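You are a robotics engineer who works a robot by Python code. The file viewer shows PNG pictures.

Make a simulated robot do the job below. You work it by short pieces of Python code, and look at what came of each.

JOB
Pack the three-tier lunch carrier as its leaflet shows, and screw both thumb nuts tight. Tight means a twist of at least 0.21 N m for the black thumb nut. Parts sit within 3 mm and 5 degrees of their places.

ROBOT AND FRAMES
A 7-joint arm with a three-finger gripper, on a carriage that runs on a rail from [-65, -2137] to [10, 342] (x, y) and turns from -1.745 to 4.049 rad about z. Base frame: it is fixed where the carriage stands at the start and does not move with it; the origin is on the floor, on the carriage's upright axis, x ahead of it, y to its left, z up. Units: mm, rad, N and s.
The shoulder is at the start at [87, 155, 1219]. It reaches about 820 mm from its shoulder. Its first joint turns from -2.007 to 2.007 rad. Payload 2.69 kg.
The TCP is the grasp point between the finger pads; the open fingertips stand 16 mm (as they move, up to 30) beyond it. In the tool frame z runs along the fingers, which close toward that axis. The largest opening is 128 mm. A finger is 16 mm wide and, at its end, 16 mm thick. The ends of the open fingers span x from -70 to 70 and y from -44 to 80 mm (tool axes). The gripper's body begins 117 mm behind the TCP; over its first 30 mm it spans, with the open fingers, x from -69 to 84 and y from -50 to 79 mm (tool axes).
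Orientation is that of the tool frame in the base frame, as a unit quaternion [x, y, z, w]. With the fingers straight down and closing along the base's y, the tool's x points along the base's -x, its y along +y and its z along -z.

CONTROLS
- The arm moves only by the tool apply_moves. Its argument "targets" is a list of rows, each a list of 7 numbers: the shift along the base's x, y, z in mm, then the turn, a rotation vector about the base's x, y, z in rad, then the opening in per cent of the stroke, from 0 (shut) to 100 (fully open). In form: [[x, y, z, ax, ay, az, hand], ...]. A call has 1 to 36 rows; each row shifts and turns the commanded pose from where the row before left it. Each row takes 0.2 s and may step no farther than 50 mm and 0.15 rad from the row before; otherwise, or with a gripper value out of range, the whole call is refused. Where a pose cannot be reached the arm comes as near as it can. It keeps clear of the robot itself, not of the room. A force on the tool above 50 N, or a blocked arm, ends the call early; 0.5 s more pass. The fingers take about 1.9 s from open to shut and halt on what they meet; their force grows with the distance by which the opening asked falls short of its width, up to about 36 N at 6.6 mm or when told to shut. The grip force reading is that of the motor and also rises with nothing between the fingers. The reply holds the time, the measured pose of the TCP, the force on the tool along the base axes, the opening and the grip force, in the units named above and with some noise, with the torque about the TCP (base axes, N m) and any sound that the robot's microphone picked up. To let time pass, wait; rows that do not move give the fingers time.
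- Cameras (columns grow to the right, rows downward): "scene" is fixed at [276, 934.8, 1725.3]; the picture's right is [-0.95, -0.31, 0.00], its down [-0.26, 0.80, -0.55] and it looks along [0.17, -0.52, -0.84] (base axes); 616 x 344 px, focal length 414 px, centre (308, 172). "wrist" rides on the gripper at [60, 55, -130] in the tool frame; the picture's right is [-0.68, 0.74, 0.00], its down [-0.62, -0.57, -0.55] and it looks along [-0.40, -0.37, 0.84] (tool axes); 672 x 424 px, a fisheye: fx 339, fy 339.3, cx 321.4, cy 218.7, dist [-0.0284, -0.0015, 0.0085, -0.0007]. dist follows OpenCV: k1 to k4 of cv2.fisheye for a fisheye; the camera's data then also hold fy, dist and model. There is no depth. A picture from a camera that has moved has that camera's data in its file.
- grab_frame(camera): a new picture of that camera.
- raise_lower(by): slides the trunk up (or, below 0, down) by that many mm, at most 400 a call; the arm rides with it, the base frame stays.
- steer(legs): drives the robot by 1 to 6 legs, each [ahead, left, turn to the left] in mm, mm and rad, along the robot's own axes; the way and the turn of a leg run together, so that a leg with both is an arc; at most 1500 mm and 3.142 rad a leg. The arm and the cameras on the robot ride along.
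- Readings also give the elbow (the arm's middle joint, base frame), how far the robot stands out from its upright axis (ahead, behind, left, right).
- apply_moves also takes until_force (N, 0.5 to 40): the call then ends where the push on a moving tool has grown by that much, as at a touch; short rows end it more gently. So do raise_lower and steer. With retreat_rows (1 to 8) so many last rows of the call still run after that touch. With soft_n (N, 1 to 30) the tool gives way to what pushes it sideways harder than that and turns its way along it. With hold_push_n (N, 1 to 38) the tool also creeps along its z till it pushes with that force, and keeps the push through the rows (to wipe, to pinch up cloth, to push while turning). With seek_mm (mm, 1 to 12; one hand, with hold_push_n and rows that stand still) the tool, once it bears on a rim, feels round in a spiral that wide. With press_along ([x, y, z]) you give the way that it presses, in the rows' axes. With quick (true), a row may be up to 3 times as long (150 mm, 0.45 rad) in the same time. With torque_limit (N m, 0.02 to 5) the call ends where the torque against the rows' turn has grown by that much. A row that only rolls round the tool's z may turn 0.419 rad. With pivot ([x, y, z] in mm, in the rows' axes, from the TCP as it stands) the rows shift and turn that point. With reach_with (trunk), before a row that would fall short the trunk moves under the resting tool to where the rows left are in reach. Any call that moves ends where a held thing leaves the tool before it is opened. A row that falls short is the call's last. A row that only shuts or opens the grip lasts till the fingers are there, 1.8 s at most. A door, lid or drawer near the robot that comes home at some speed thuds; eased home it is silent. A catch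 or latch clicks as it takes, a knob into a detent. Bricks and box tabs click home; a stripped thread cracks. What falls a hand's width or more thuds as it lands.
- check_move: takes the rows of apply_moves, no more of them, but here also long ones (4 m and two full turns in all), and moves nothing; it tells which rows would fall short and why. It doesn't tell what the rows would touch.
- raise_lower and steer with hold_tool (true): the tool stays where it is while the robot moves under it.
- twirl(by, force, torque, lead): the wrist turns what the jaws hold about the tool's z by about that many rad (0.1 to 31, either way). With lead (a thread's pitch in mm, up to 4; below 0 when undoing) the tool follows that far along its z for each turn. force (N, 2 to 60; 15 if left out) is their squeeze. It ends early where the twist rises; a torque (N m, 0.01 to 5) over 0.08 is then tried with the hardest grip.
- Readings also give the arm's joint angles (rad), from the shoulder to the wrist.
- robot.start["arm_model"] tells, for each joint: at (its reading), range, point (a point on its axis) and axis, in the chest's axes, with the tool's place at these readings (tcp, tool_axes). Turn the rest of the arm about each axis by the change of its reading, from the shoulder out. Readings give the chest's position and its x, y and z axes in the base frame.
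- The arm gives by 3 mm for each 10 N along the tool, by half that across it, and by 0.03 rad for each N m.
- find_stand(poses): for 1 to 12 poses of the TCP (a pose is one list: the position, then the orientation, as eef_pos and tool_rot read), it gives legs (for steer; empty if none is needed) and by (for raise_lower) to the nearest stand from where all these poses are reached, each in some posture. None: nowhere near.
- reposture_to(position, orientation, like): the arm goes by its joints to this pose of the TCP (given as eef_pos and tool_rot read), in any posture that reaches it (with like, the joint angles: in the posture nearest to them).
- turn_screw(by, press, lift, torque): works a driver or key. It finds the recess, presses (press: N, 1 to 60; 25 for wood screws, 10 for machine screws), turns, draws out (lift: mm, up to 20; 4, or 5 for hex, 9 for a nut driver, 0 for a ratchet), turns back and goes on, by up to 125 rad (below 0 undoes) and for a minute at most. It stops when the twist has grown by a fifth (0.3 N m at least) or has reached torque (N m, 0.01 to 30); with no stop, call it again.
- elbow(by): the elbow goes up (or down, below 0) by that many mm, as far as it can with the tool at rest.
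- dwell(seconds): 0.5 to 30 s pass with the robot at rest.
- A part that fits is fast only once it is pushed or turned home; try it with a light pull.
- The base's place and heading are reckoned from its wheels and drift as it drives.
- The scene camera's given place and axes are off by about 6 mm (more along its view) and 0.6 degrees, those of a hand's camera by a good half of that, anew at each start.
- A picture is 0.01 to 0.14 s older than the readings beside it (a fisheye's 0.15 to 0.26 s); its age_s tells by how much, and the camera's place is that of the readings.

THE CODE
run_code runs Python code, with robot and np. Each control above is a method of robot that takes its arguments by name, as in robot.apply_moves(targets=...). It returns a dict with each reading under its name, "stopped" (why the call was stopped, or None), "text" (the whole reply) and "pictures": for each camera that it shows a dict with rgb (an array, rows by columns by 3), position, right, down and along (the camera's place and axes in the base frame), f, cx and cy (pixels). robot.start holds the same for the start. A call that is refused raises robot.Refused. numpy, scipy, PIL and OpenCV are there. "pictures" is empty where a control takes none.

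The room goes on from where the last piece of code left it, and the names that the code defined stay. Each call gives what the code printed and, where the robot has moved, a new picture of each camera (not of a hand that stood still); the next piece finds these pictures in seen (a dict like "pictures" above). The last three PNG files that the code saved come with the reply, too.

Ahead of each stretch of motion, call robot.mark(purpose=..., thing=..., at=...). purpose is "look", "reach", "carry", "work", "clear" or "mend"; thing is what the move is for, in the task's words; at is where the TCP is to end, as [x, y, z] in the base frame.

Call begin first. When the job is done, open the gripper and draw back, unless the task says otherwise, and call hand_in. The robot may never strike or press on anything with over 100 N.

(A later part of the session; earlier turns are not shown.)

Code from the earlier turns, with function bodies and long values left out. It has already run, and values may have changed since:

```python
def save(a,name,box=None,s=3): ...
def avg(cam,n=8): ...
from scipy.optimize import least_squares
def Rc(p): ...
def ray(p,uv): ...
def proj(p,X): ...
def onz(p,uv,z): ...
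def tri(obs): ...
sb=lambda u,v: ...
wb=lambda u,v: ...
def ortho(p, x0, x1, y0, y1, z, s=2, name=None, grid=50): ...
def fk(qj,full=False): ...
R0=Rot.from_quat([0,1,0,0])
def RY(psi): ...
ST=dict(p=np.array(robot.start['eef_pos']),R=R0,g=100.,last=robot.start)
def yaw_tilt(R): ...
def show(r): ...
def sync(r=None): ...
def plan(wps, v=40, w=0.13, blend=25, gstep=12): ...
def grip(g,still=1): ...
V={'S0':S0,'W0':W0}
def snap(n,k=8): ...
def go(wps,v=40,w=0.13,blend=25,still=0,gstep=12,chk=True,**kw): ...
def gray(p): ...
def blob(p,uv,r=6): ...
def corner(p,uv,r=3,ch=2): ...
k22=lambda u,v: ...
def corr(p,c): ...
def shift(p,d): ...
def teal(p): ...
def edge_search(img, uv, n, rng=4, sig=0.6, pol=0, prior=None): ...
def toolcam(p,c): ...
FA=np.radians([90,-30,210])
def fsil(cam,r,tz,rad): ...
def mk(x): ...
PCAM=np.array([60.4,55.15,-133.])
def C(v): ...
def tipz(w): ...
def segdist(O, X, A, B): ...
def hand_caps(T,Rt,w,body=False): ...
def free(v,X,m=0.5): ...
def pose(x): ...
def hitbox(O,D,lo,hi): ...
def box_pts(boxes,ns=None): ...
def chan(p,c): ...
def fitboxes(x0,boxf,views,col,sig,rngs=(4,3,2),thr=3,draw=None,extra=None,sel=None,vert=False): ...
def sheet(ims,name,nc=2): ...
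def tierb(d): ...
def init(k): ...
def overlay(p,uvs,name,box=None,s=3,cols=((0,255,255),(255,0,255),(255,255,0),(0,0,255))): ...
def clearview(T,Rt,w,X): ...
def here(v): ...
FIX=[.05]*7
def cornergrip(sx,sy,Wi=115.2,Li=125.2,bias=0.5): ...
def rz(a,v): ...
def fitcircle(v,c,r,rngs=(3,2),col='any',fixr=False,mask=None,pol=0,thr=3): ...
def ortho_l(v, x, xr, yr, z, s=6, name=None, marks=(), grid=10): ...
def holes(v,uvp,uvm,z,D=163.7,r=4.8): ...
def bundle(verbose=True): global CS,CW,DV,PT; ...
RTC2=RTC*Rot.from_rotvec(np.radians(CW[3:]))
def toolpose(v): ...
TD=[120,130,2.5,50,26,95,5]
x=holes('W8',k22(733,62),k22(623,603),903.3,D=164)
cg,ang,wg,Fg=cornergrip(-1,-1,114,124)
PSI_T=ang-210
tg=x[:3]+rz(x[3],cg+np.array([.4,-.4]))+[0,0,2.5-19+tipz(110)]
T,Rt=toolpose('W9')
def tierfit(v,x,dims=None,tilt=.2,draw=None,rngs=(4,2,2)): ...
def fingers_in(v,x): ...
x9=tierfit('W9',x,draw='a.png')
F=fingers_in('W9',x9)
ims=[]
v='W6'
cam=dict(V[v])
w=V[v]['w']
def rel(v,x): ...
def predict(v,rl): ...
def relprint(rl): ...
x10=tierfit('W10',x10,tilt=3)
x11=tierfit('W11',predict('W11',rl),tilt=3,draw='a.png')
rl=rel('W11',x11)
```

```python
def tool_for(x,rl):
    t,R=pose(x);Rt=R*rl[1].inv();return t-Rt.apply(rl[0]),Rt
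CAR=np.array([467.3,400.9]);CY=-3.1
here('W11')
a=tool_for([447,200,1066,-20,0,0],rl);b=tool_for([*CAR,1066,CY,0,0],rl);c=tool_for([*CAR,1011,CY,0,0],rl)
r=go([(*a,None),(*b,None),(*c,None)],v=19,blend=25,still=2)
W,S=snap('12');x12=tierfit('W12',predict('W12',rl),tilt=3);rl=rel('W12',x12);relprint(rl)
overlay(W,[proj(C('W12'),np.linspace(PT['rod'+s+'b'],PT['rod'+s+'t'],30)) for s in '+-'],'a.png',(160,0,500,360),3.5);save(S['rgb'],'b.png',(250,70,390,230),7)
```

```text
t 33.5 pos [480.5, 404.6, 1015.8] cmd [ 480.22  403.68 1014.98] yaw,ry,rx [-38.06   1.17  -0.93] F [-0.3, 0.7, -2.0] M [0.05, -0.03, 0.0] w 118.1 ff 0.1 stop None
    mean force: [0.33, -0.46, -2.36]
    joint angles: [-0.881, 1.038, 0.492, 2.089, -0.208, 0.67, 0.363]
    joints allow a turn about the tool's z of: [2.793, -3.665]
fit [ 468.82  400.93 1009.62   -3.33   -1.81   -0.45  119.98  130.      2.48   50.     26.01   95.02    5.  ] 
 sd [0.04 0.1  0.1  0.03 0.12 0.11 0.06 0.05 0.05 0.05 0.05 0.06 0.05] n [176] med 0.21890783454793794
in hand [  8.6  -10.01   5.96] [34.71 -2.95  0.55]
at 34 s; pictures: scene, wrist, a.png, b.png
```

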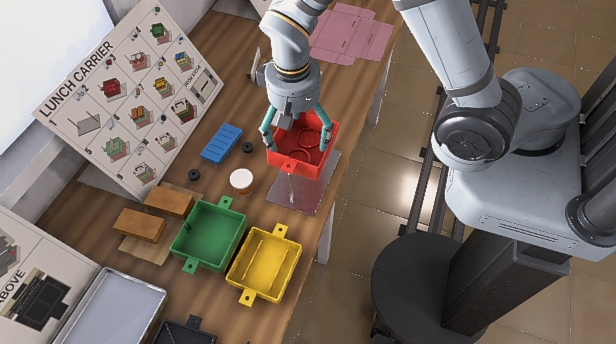

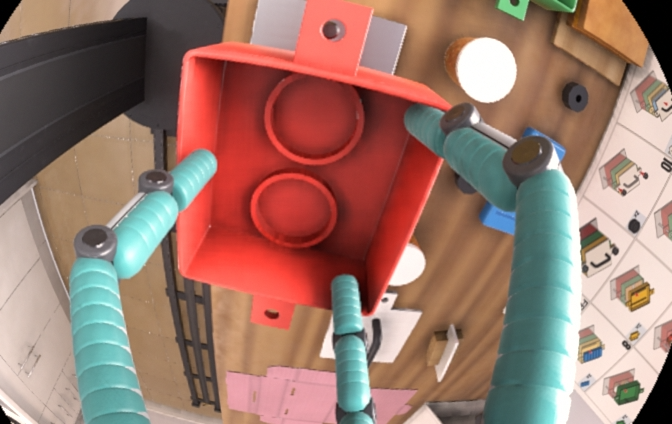

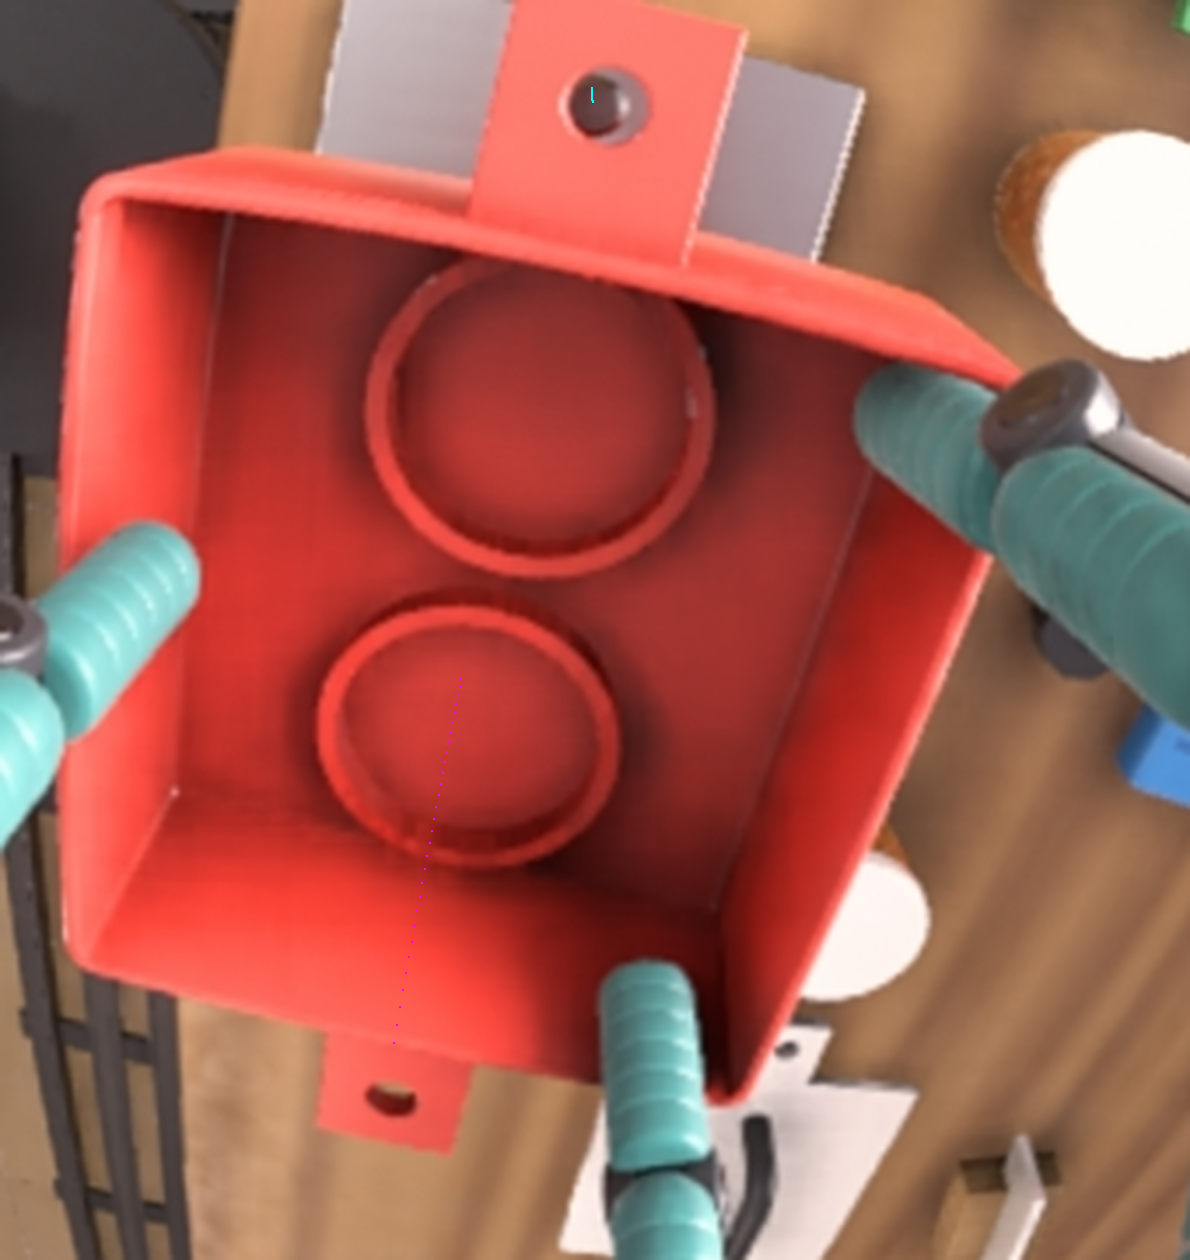

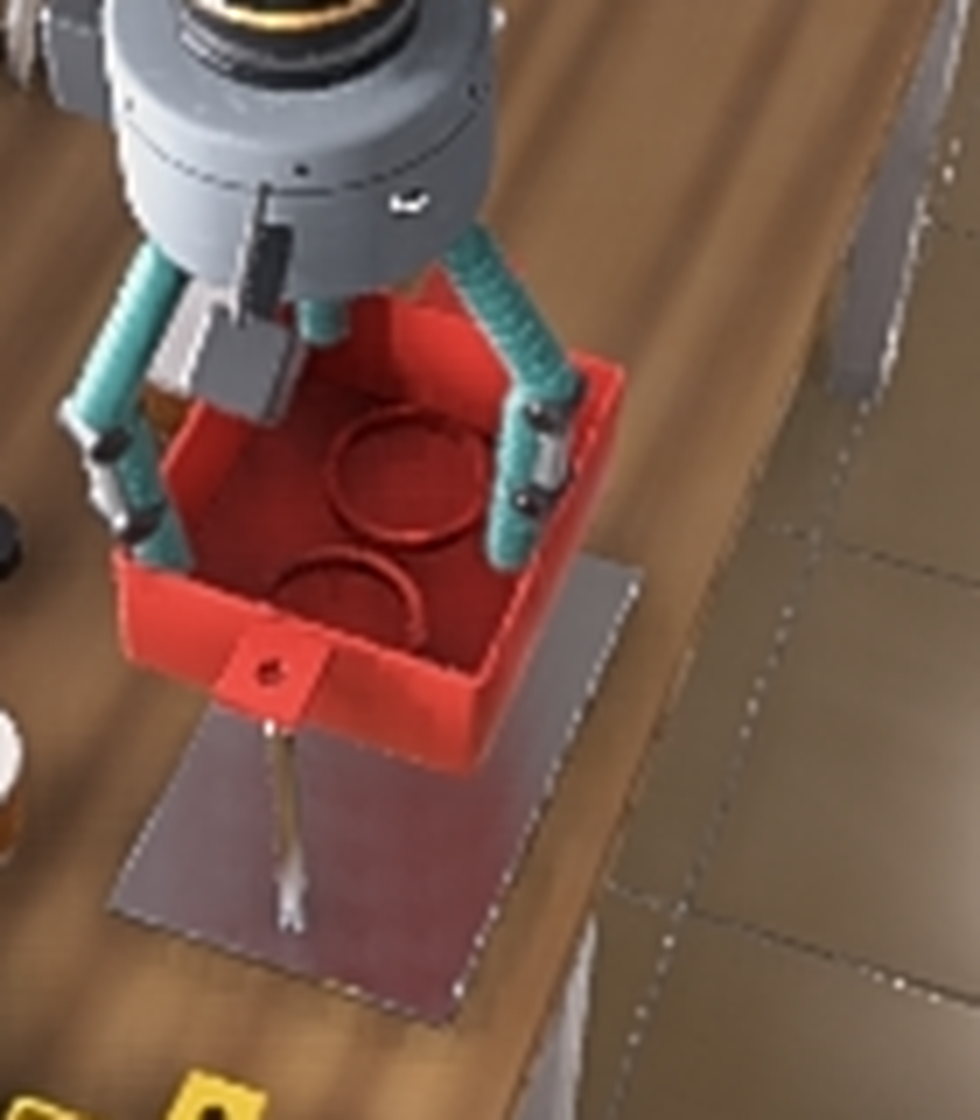

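```python
here('W12')
c=tool_for([*(CAR+[.2,0]),1003.5,CY,0,0],rl)
r=go([(*c,96)],v=8,still=3)
W,S=snap('13');x13=tierfit('W13',predict('W13',rl),tilt=3);rl=rel('W13',x13);relprint(rl)
def holeview(v,x,name='a.png'):
    t,R=pose(x);hp,hm=t+R.apply([0,82,0]),t+R.apply([0,-82,0]);print('hole+',hp,'hole-',hm,'off',(hp-PT['rod+t']),(hm-PT['rod-t']))
    a=np.linspace(0,6.28,24);e=np.c_[np.cos(a),np.sin(a),0*a];ims=[]
    for vv,s,h,k in((v,'+',hp,28),(v,'-',hm,28),('S'+v[1:],'+',hp,12),('S'+v[1:],'-',hm,12)):
        cam=C(vv);u=proj(cam,h).astype(int)
        ims.append(overlay(cam,[proj(cam,h+4.55*e),proj(cam,PT['rod'+s+'t']+3.5*e)],None,(u[0]-k,u[1]-k,u[0]+k,u[1]+k),280/k))
    sheet(ims,name)
holeview('W13',x13)
```

```text
t 34.8 pos [479.6, 406.7, 1010.6] cmd [ 480.72  403.58 1008.76] yaw,ry,rx [-38.16   2.47  -0.48] F [-0.2, -0.4, -1.0] M [-0.05, -0.01, -0.03] w 123.2 ff 0.1 stop None
    mean force: [0.36, 0.48, -1.71]
    joint angles: [-0.871, 1.023, 0.515, 2.075, -0.208, 0.689, 0.356]
    joints allow a turn about the tool's z of: [2.793, -3.665]
fit [ 466.16  401.67 1005.33   -3.35   -0.41   -0.08  119.97  130.01    2.49   50.     26.01   95.02    5.  ] 
 sd [0.04 0.1  0.1  0.02 0.11 0.1  0.06 0.05 0.05 0.05 0.04 0.05 0.05] n [179] med 0.18446872942368542
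in hand [  8.61 -10.07   3.93] [34.68 -3.08  0.64]
hole+ [ 470.95  483.53 1005.21] hole- [ 461.36  319.81 1005.45] off [-0.8   0.85  9.06] [-1.46  1.18  9.29]
at 35 s; pictures: scene, wrist, a.png
```

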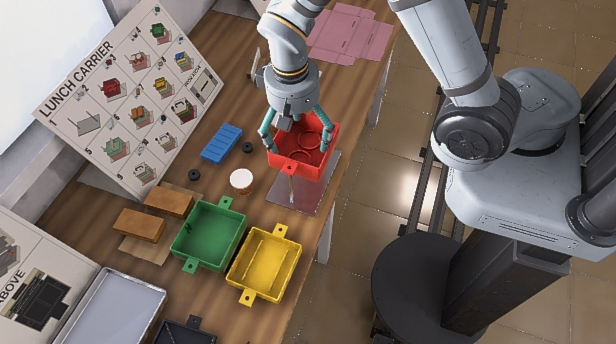

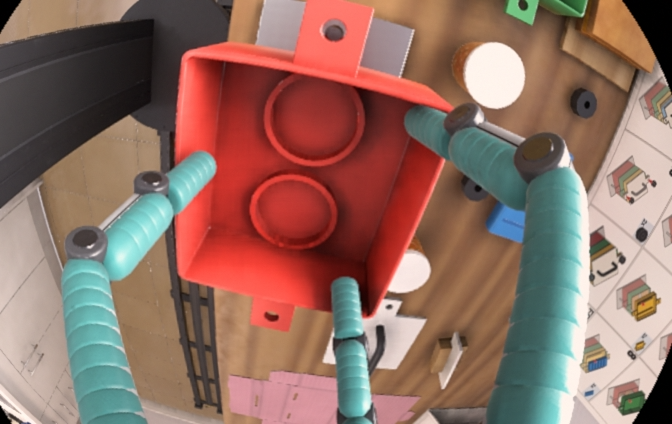

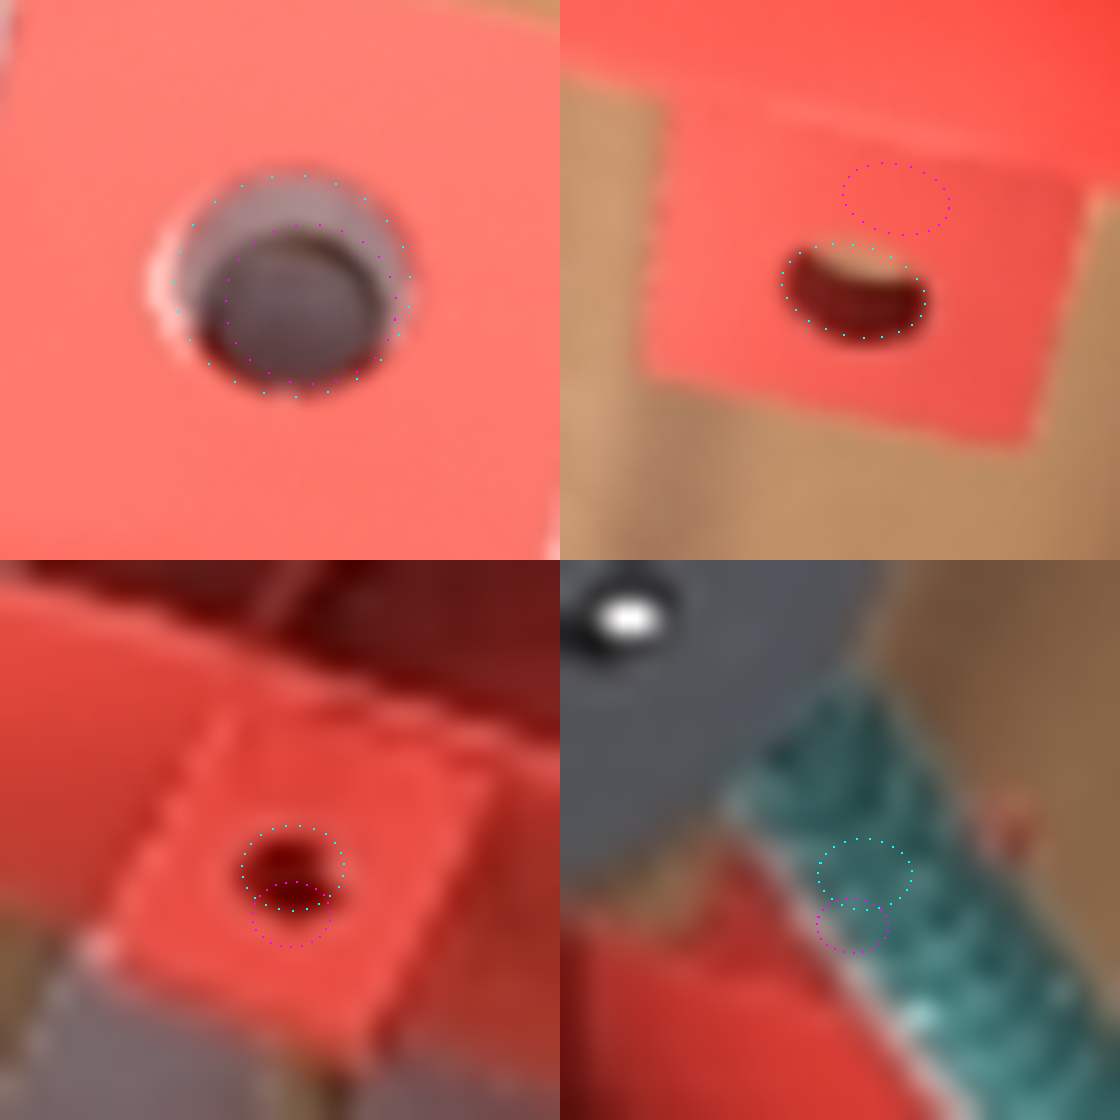

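```python
plateb=lambda d:[((-d[0]/2,-d[1]/2,-d[2]),(d[0]/2,d[1]/2,0))]
XP=[*CAR,858,CY,0,0,122.5,198.5,0.01]
for vs in(['W2'],['W3'],['W4'],['W5'],['S0'],['W7'],['S7']):
    print(vs,end=' ');xp=fitboxes(XP,plateb,vs,'white',[3,3,.1,2,.01,.01,2,2,.001],rngs=(3,2),thr=8)
for v,xt in(('W12',x12),('W13',x13)):
    print(v,xt[:4],end=' ');xp=fitboxes(XP,plateb,[v],'white',[3,3,.1,2,.01,.01,2,.1,.001],rngs=(3,2),thr=8,draw='a.png',sel=lambda v,P,uv:(P[:,1]>60)&(np.abs(P[:,0])>38))
    print('rod top',fitcircle(v,PT['rod+t']+[-.4,-.4,0],4,(2,1.5),col='white',pol=1))
ims=[]
for k in('gear-','nut2','nut1','lid+','pkA','pkB'):
    for v in('W7','W13'): ims.append(ortho_l(v,[*PT[k],0,0,0],(-15,15),(-15,15),0,8,marks=[(0,0,1)],grid=0))
sheet(ims,'b.png',4)
```

```text
['W2'] fit [466.51 400.71 858.    -3.14  -0.     0.   124.31 199.54   0.01] 
 sd [0.06 0.05 0.1  0.04 0.01 0.01 0.09 0.11 0.  ] n [490] med 0.1751982650398635
['W3'] fit [466.16 400.82 858.    -3.2    0.    -0.   124.43 199.33   0.01] 
 sd [0.08 0.06 0.1  0.04 0.01 0.01 0.12 0.12 0.  ] n [342] med 0.11559487073864086
['W4'] fit [466.35 400.95 858.    -3.2    0.    -0.   124.4  199.83   0.01] 
 sd [0.07 0.1  0.1  0.03 0.01 0.01 0.09 0.14 0.  ] n [484] med 0.09590922373039068
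['W5'] fit [466.86 400.83 858.    -3.23   0.    -0.   124.28 199.44   0.01] 
 sd [0.09 0.16 0.1  0.03 0.01 0.01 0.1  0.24 0.  ] n [390] med 0.09433788930158342
['S0'] fit [466.28 400.24 858.    -3.04   0.     0.   124.1  198.88   0.01] 
 sd [0.08 0.12 0.1  0.07 0.01 0.01 0.15 0.21 0.  ] n [488] med 0.16073690227080104
['W7'] fit [467.06 400.34 858.    -3.1   -0.     0.   124.79 199.75   0.01] 
 sd [0.06 0.05 0.1  0.04 0.01 0.01 0.1  0.11 0.  ] n [410] med 0.15361695879940826
['S7'] fit [466.12 400.61 858.    -3.24   0.     0.   124.15 199.2    0.01] 
 sd [0.08 0.12 0.1  0.07 0.01 0.01 0.15 0.21 0.  ] n [490] med 0.1570769715342494
W12 [ 468.82  400.93 1009.62   -3.33] fit [467.73 400.61 858.    -2.99  -0.     0.   124.62 198.5    0.01] 
 sd [0.42 0.3  0.1  0.31 0.01 0.01 0.13 0.1  0.  ] n [68] med 0.09964041105663285
rod top (array([472.14, 482.2 , 996.15]), np.float64(3.910078587400402))
W13 [ 466.16  401.67 1005.33   -3.35] fit [466.17 400.43 858.    -3.2    0.     0.   123.84 198.5    0.01] 
 sd [0.39 0.29 0.1  0.3  0.01 0.01 0.12 0.1  0.  ] n [68] med 0.06265306129558516
rod top (array([471.07, 482.07, 996.15]), np.float64(3.836781833142582))
at 35 s; pictures: a.png, b.png
```

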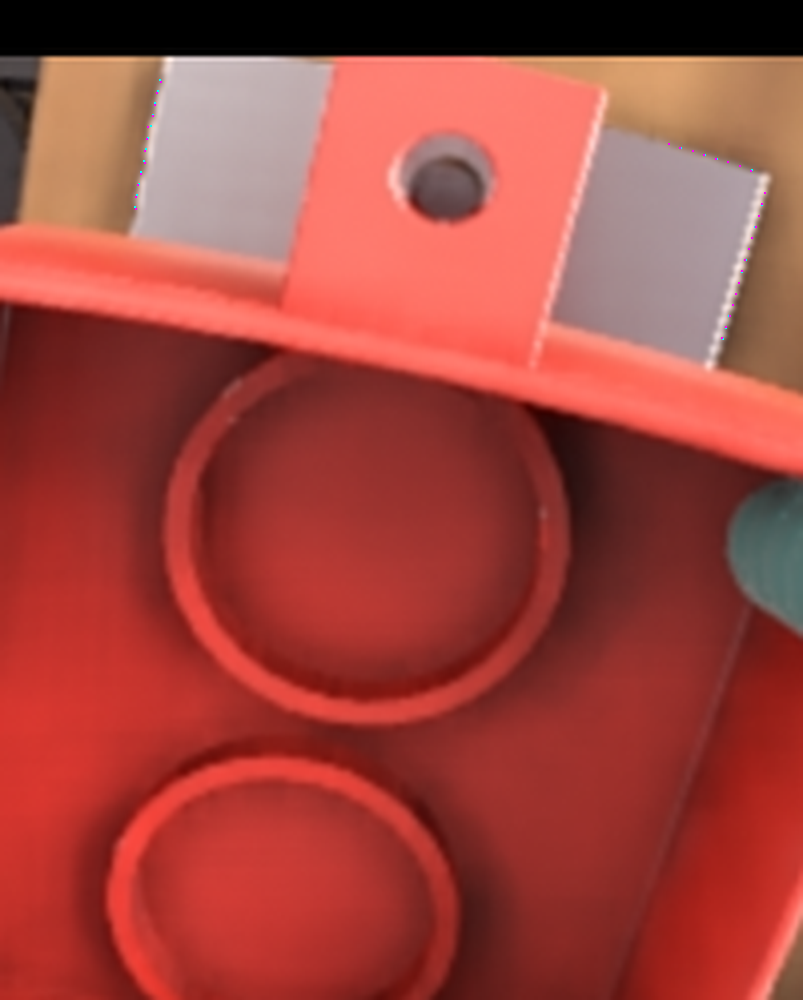

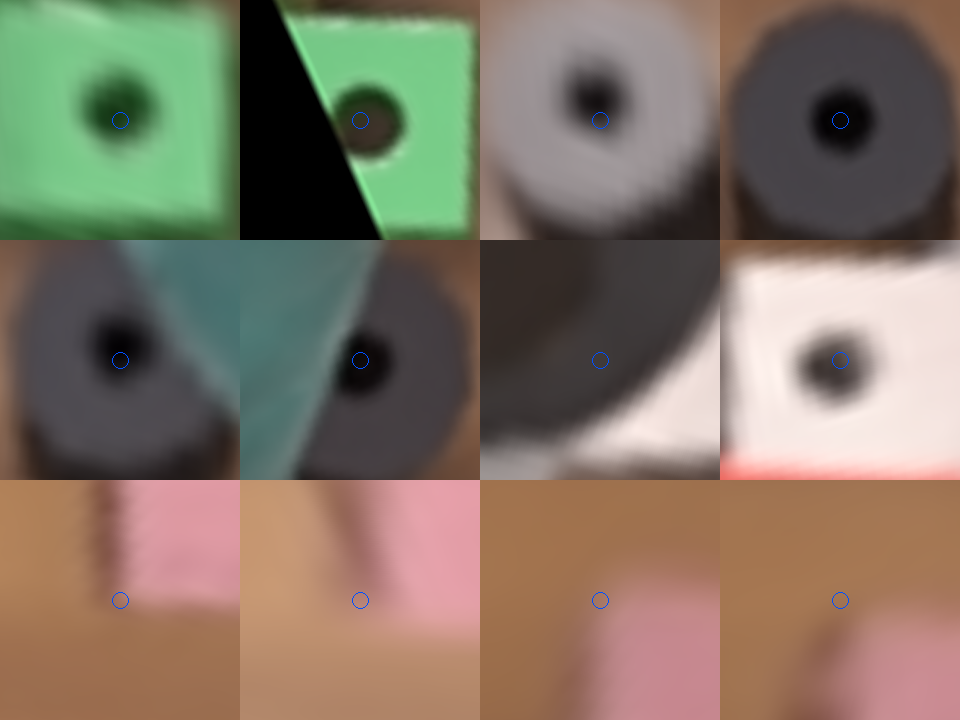

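```python
def d(dx,dy,dz,g=None,**kw): return go([(ST['p']+[dx,dy,dz],None,g)],**kw)
NV=[13]
def sn():
    NV[0]+=1;snap(str(NV[0]));return 'W%d'%NV[0]
r=d(.15,-1.4,-1.5,still=1)
v=sn();x=tierfit(v,predict(v,rl),tilt=3);rl=rel(v,x);holeview(v,x)
rod=fitcircle(v,PT['rod+t']+[-.4,-.4,0],3.9,(3,1.5),col='white',pol=1,fixr=True)[0];t,R=pose(x);e=(rod-t-R.apply([0,82,-4]))[:2];print('rod-hole',e)
if np.linalg.norm(e)<.55:
    r=d(e[0]*.5,e[1]*.5,-16,v=3,until_force=3,still=1)
    v=sn();x=tierfit(v,predict(v,rl),tilt=3);relprint(rel(v,x));holeview(v,x,'b.png')
```

```text
t 35.4 pos [479.0, 405.8, 1009.2] cmd [ 480.87  402.18 1007.26] yaw,ry,rx [-38.16   2.65  -0.66] F [-0.5, 0.9, -0.8] M [0.03, -0.06, 0.02] w 123.2 ff 0.1 stop None
    joint angles: [-0.869, 1.025, 0.522, 2.073, -0.206, 0.684, 0.354]
    joints allow a turn about the tool's z of: [2.793, -3.665]
fit [ 465.62  400.45 1004.81   -3.33   -0.41    0.07  119.97  130.01    2.49   50.     26.01   95.01    5.  ] 
 sd [0.04 0.1  0.1  0.02 0.11 0.1  0.06 0.05 0.05 0.05 0.04 0.05 0.05] n [179] med 0.21216557216437826
hole+ [ 470.39  482.31 1004.91] hole- [ 460.85  318.58 1004.72] off [-1.37 -0.37  8.76] [-1.98 -0.04  8.57]
rod-hole [-0.12 -1.01]
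at 35 s; pictures: scene, wrist, a.png
```

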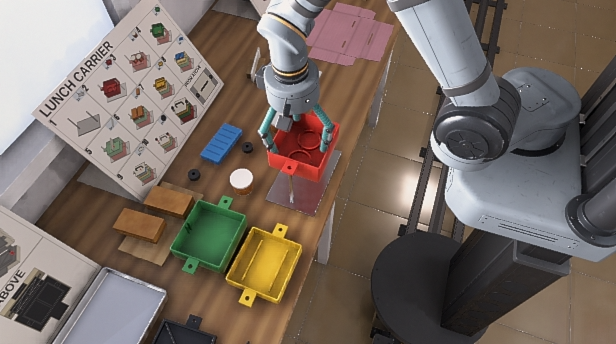

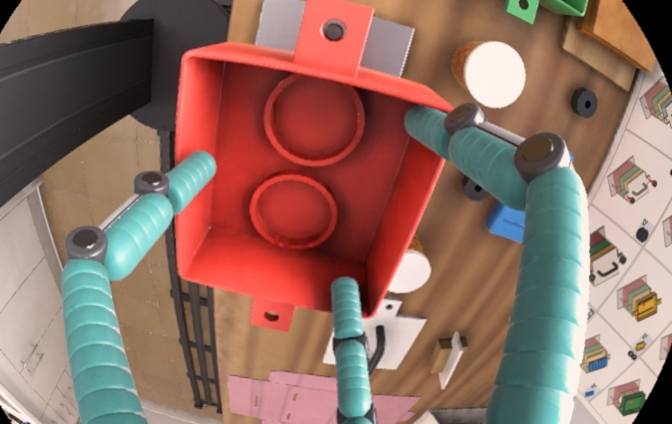

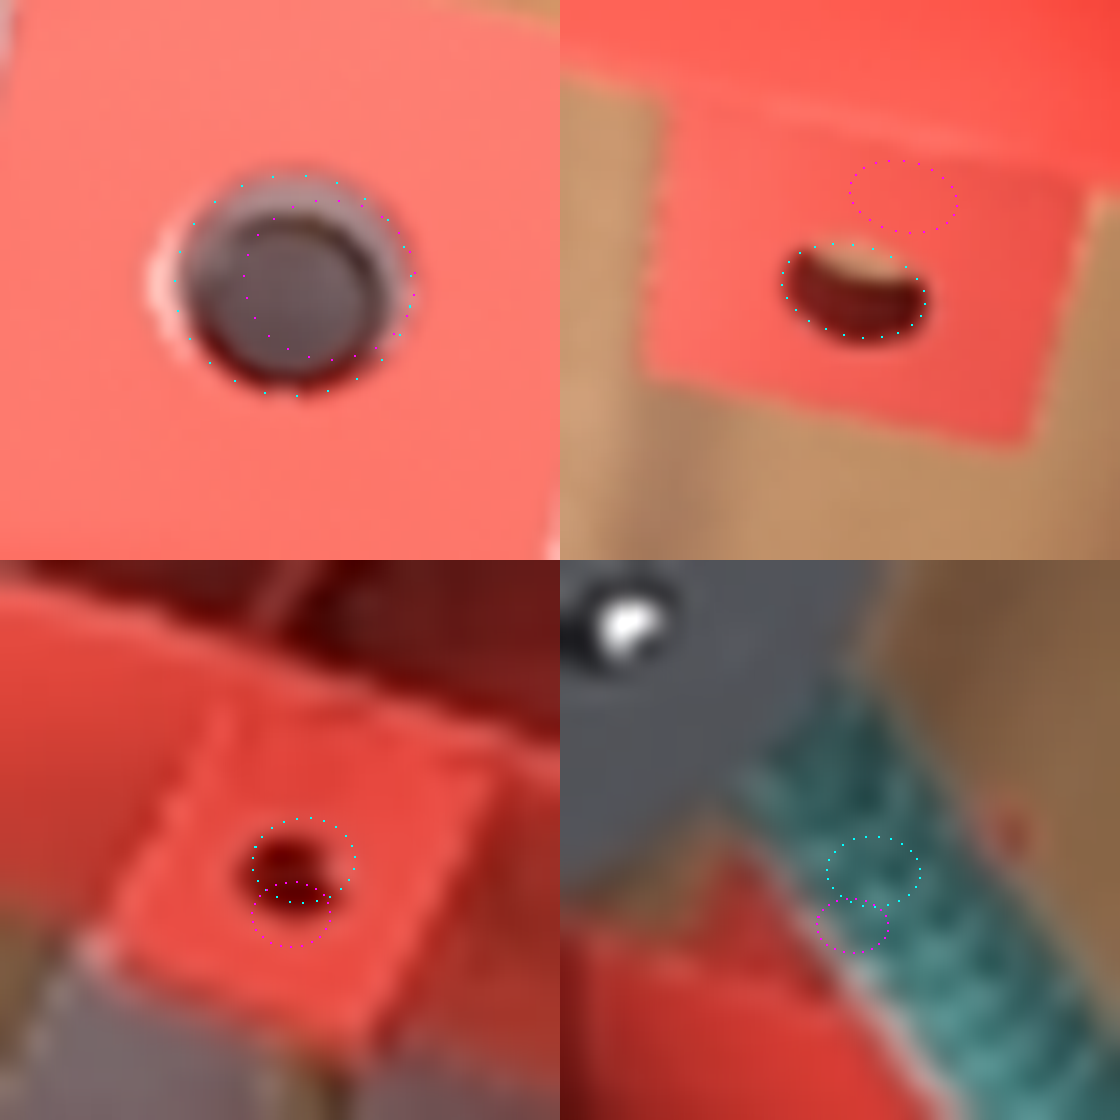

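```python
p=ST['p'].copy()
r=go([(p+[-.2,-.65,-1],None,None),(p+[-.2,-.65,-16],None,None)],v=3,blend=.5,until_force=3,still=2)
v=sn();x=tierfit(v,predict(v,rl),tilt=3);relprint(rel(v,x));holeview(v,x,'b.png')
```

```text
t 37.6 pos [479.5, 403.0, 994.2] cmd [480.67 401.53 991.26] yaw,ry,rx [-38.16   2.65  -0.66] F [0.7, -0.1, -1.7] M [0.03, -0.03, 0.03] w 123.2 ff 0.1 stop None
    mean force: [-0.12, 0.09, -1.26]
    joint angles: [-0.874, 1.035, 0.567, 2.082, -0.192, 0.621, 0.372]
    joints allow a turn about the tool's z of: [2.793, -3.665]
fit [465.7  400.03 988.53  -3.57  -0.71  -0.15 120.03 129.98   2.51  50.    25.98  94.99   5.  ] 
 sd [0.04 0.09 0.1  0.03 0.1  0.09 0.07 0.05 0.05 0.05 0.05 0.05 0.05] n [175] med 0.1727436238154456
in hand [ 8.89 -9.7   4.22] [34.54 -3.3   0.58]
hole+ [470.81 481.87 988.33] hole- [460.59 318.19 988.74] off [-0.95 -0.81 -7.83] [-2.24 -0.44 -7.41]
at 38 s; pictures: scene, wrist, b.png
```

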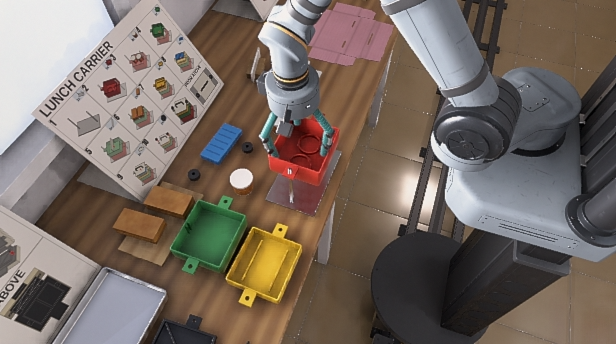

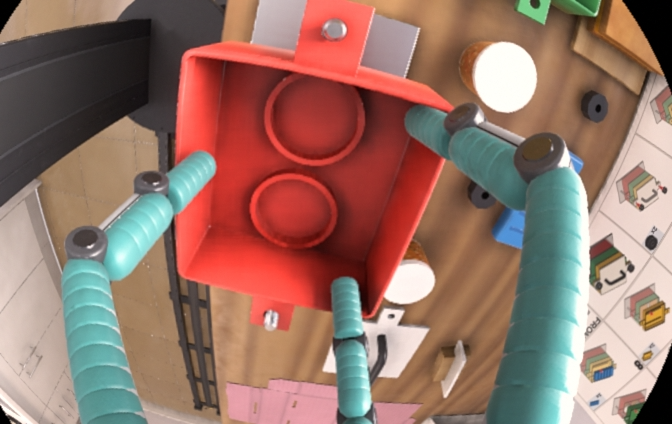

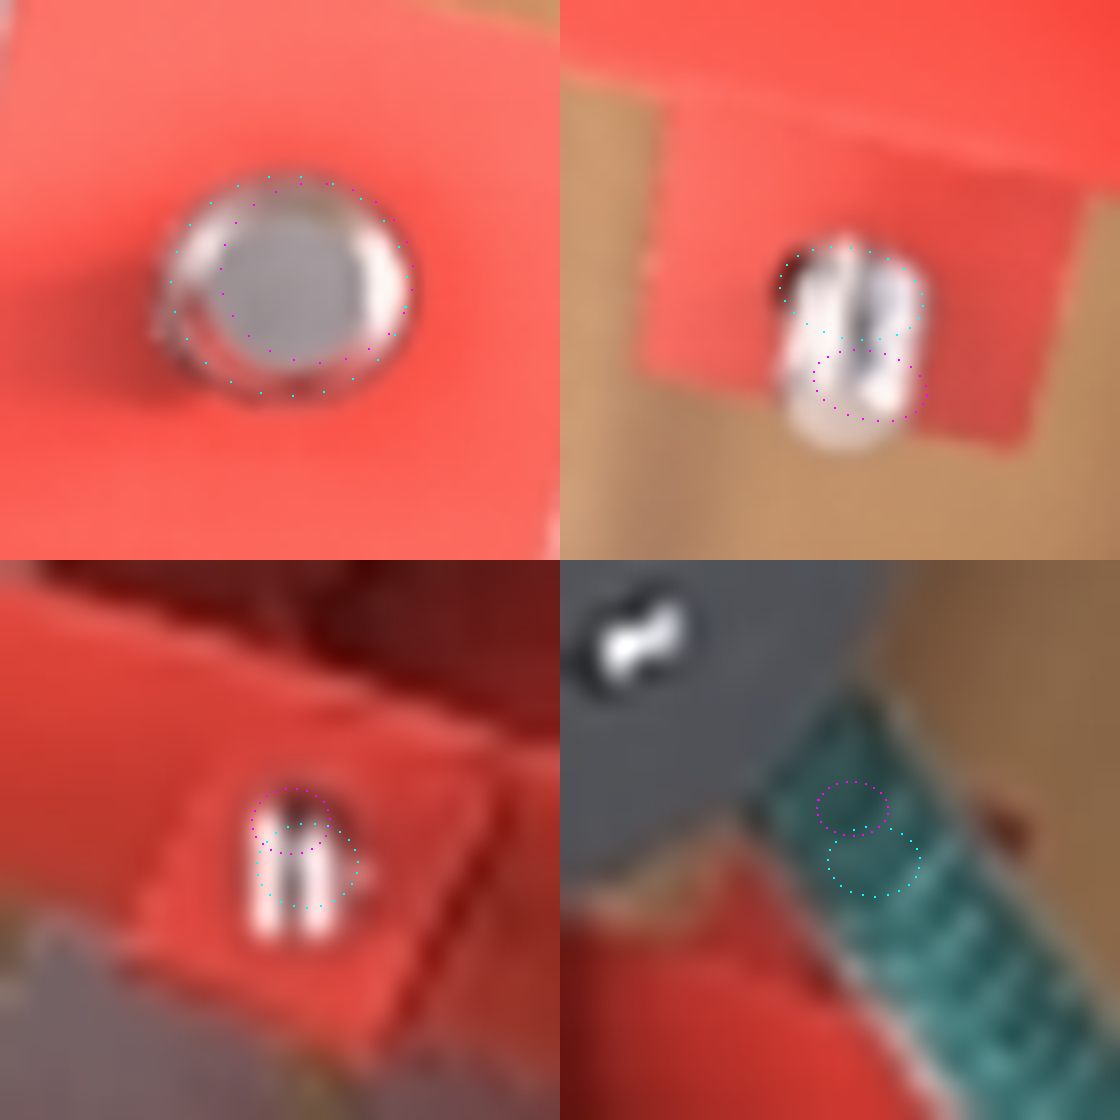

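```python
r=d(0,0,-72,v=13)
r=d(0,0,-11,v=2.5,until_force=2.5,still=2)
v=sn();x=tierfit(v,predict(v,rl),tilt=3,draw='a.png');relprint(rel(v,x));vs1=v
```

```text
t 39.6 pos [480.9, 403.8, 920.7] cmd [480.67 401.53 919.26] yaw,ry,rx [-37.95   2.62  -0.56] F [0.2, -0.4, -1.5] M [0.0, -0.01, 0.01] w 123.2 ff 0.1 stop None
    joint angles: [-0.897, 1.063, 0.798, 2.061, -0.15, 0.377, 0.452]
    joints allow a turn about the tool's z of: [2.618, -3.665]
t 41.1 pos [481.1, 402.3, 917.0] cmd [481.1 402.3 917. ] yaw,ry,rx [-38.05   2.65  -0.66] F [1.2, 0.2, 0.4] M [0.08, 0.04, 0.02] w 120.6 ff 0.0 stop stopped in row 5: the force on the tool changed by as much as was asked; the commanded pose now lies on the row's line, as far along as the tool got
    joint angles: [-0.897, 1.063, 0.808, 2.059, -0.152, 0.368, 0.457]
    joints allow a turn about the tool's z of: [2.618, -3.665]
    stopped in row 5: the force on the tool changed by as much as was asked; the commanded pose now lies on the row's line, as far along as the tool got
fit [467.23 399.36 912.83  -3.45   0.05   0.14 120.42 129.99   2.49  50.    26.    95.01   5.  ] 
 sd [0.04 0.08 0.13 0.03 0.11 0.1  0.13 0.05 0.05 0.05 0.04 0.05 0.05] n [177] med 0.12837475152321304
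in hand [ 8.97 -9.95  4.17] [34.51 -2.59  0.83]
at 41 s; pictures: scene, wrist, a.png
```

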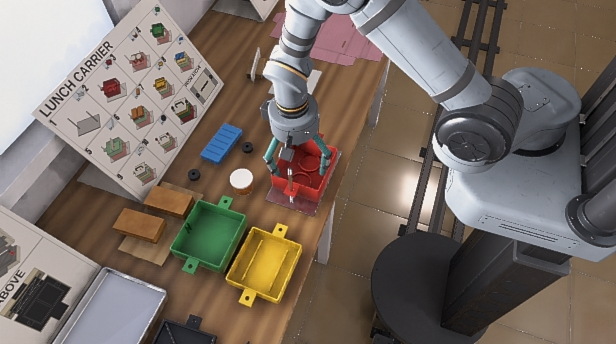

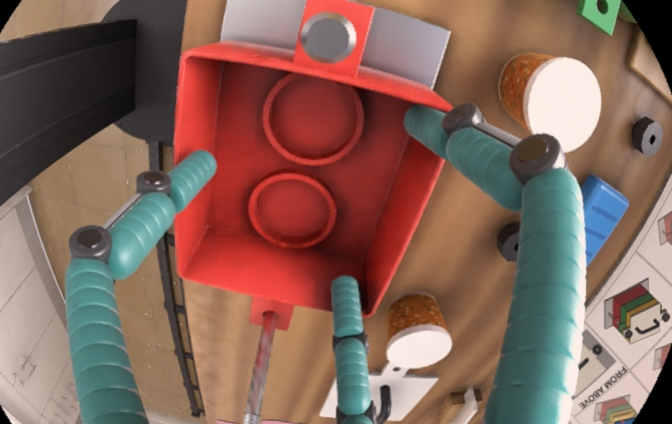

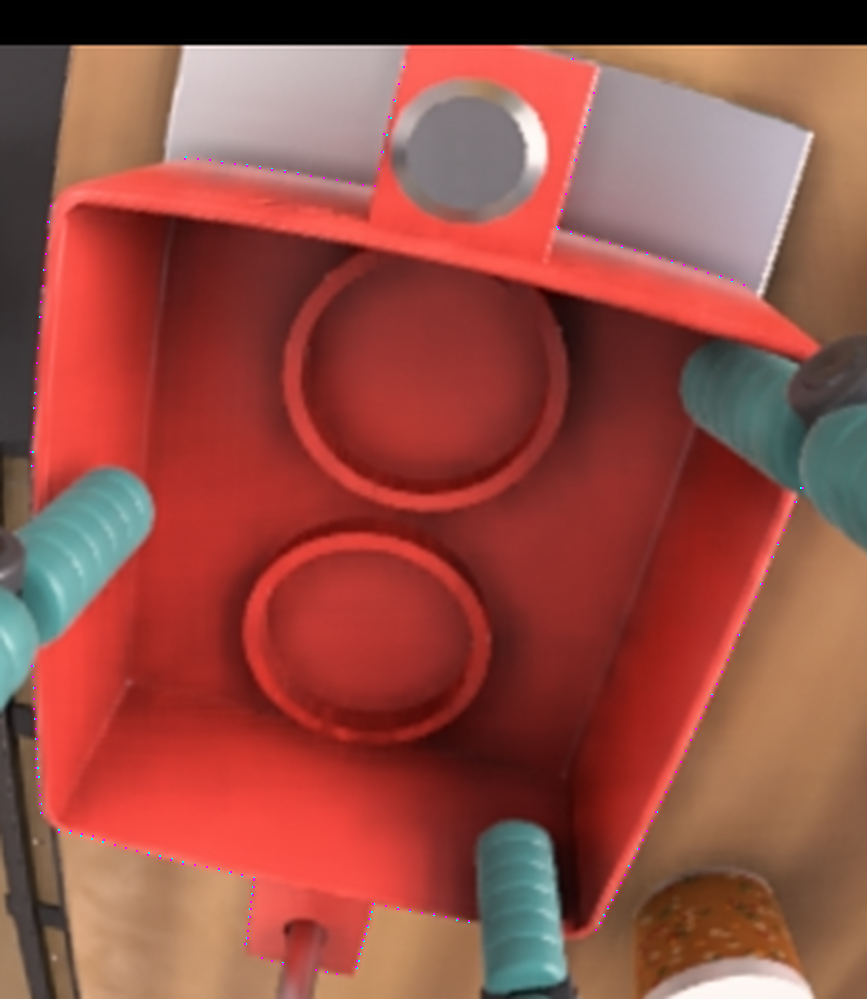

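```python
def fitdisc(views,c,r,col='white',pol=-1,far=True,rngs=(5,2,1.5),zs=3):
    x=np.array([*c,r],float);x0=x.copy();a=np.linspace(0,2*np.pi,60,endpoint=False);e=np.c_[np.cos(a),np.sin(a),0*a]
    for rng in rngs:
        D=[]
        for v in views:
            cam=C(v);X=x[:3]+x[3]*e;uv=proj(cam,X);dd=np.roll(uv,-1,0)-np.roll(uv,1,0);n=np.c_[dd[:,1],-dd[:,0]];n/=np.linalg.norm(n,axis=1)[:,None];n*=np.sign((n*(uv-uv.mean(0))).sum(1))[:,None]
            o,s=edge_search(chan(cam,col),uv,n,rng,pol=pol,prior=rng);ok=(s>5)&free(v,X)
            if far: ok&=((X-cam['position'])*e).sum(1)>0
            D.append((cam,ok,uv+o[:,None]*n,n))
        x=least_squares(lambda x:np.concatenate([((proj(cam,x[:3]+x[3]*e)-m)*n).sum(1)[ok] for cam,ok,m,n in D]+[(x-x0)/[9,9,zs,5]]),x,loss='soft_l1',f_scale=.4).x
    return x
c2=fitdisc(['W16','W15','W13','W2','W7','S0'],PT['cup2'],27);c1=fitdisc(['W16','W3','W2','S0'],PT['cup1'],27);print(c1,c2)
a=np.linspace(0,6.28,60);E=np.c_[np.cos(a),np.sin(a),0*a]
ims=[]
for v,c in(('W16',c2),('W16',c1),('W3',c1),('W5',c1)):
    cam=C(v);u=proj(cam,c[:3]-[0,0,18]).astype(int)
    ims.append(overlay(cam,[proj(cam,c[:3]+c[3]*E),proj(cam,c[:3]-[0,0,5]+c[3]*E),proj(cam,np.r_[c[:2],851]+22*E)],None,(u[0]-60,u[1]-60,u[0]+60,u[1]+60),5))
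sheet(ims,'a.png')
x8=holes('W8',k22(733,62),k22(623,603),903.3,D=164)
sheet([ortho_l('W16',x,(-35,35),(-70,70),z,8,marks=[(0,s*31,rr) for s in(1,-1) for rr in(24,27.5)],grid=0) for z in(-44,-49)],'b.png',1)
```

```text
[578.03 278.15 898.59  26.08] [595.62 480.25 899.42  25.96]
holes [447.15 198.1  903.35 -30.48   0.     0.  ] d 164.04693265104441 r 4.555492170317101 4.618807435016917
at 41 s; pictures: a.png, b.png
```

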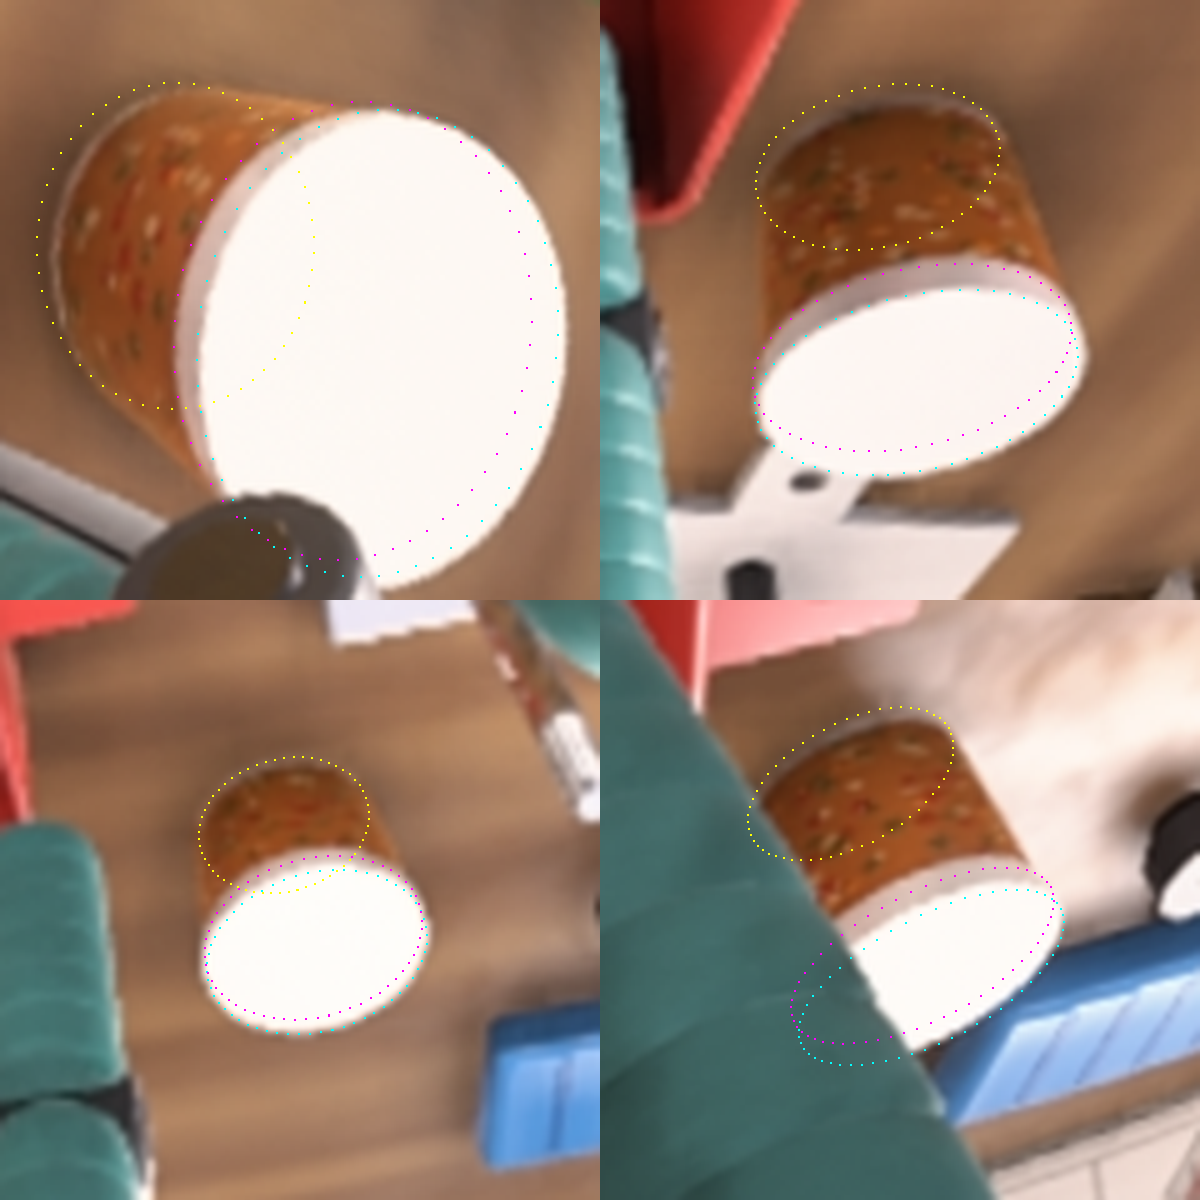

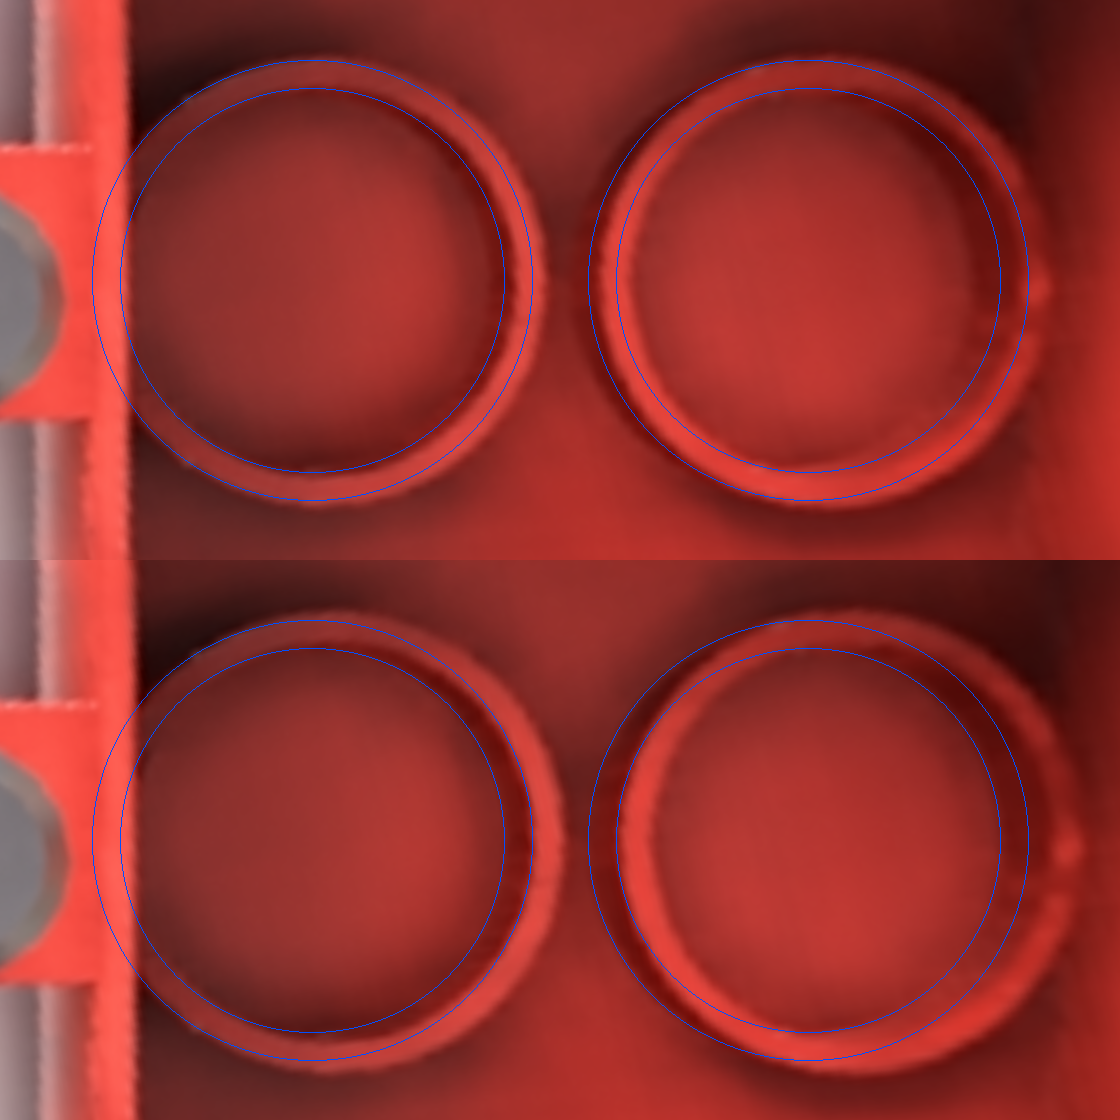

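```python
robot.mark(purpose='clear',thing='red tier',at=[481,402,965])
ST['p']=np.array([481.3,401.3,916.]);ST['g']=94
r=grip(76,0)
robot.mark(purpose='reach',thing='cup',at=[595.6,480.3,912])
r=go([([481.3,401.3,968],RY(-40),70),([565,428,968],RY(-52),62),([595.6,480.3,945],RY(-63.4),56)],v=35,blend=30,still=2)
v=sn();x=tierfit(v,[466.7,400,910.5,-3.45,0,0]);xs=fitboxes([466.7,400,910.5,-3.45,0,0]+TD,tierb,[v,'S'+v[1:]],'any',[5,5,5,3,.1,.1]+FIX,rngs=(3,2),thr=5,draw='a.png')
c=fitdisc([v],c2[:3],26,zs=1);print(c,toolpose(v)[0])
```

```text
t 42.0 pos [478.3, 401.7, 915.9] cmd [481.3 401.3 916. ] yaw,ry,rx [-37.8    2.58  -0.45] F [-0.6, -0.2, 0.2] M [-0.01, 0.03, 0.02] w 96.8 ff 0.0 stop None
    mean force: [0.27, 0.27, 0.33]
    joint angles: [-0.895, 1.065, 0.806, 2.063, -0.15, 0.367, 0.454]
    joints allow a turn about the tool's z of: [2.618, -3.665]
t 44.2 pos [591.9, 480.5, 945.5] cmd [595.6 480.3 945. ] yaw,ry,rx [-62.93   0.1    0.06] F [-0.4, -0.4, -0.3] M [-0.04, 0.02, 0.01] w 73.2 ff 0.0 stop None
    mean force: [-0.01, 0.28, -0.01]
    joint angles: [-0.836, 0.771, 0.901, 1.581, -0.197, 0.77, 0.962]
    joints allow a turn about the tool's z of: [2.094, -4.189]
fit [467.45 399.39 912.68  -4.64   1.71   0.41 120.   130.     2.5   50.    25.99  95.01   4.99] 
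 sd [0.21 0.23 0.26 0.11 0.28 0.17 0.05 0.05 0.05 0.05 0.05 0.05 0.05] n [111] med 0.25837604805434744
fit [464.22 397.29 908.57  -3.97   0.01  -0.88 119.98 130.     2.48  52.45  26.01  94.97   5.  ] 
 sd [0.11 0.19 0.27 0.1  0.1  0.17 0.06 0.05 0.05 0.36 0.05 0.07 0.05] n [102, 197] med 0.3231005001537443
[596.47 480.61 899.42  26.52] [591.82 480.68 946.38]
at 44 s; pictures: scene, wrist, a.png
```

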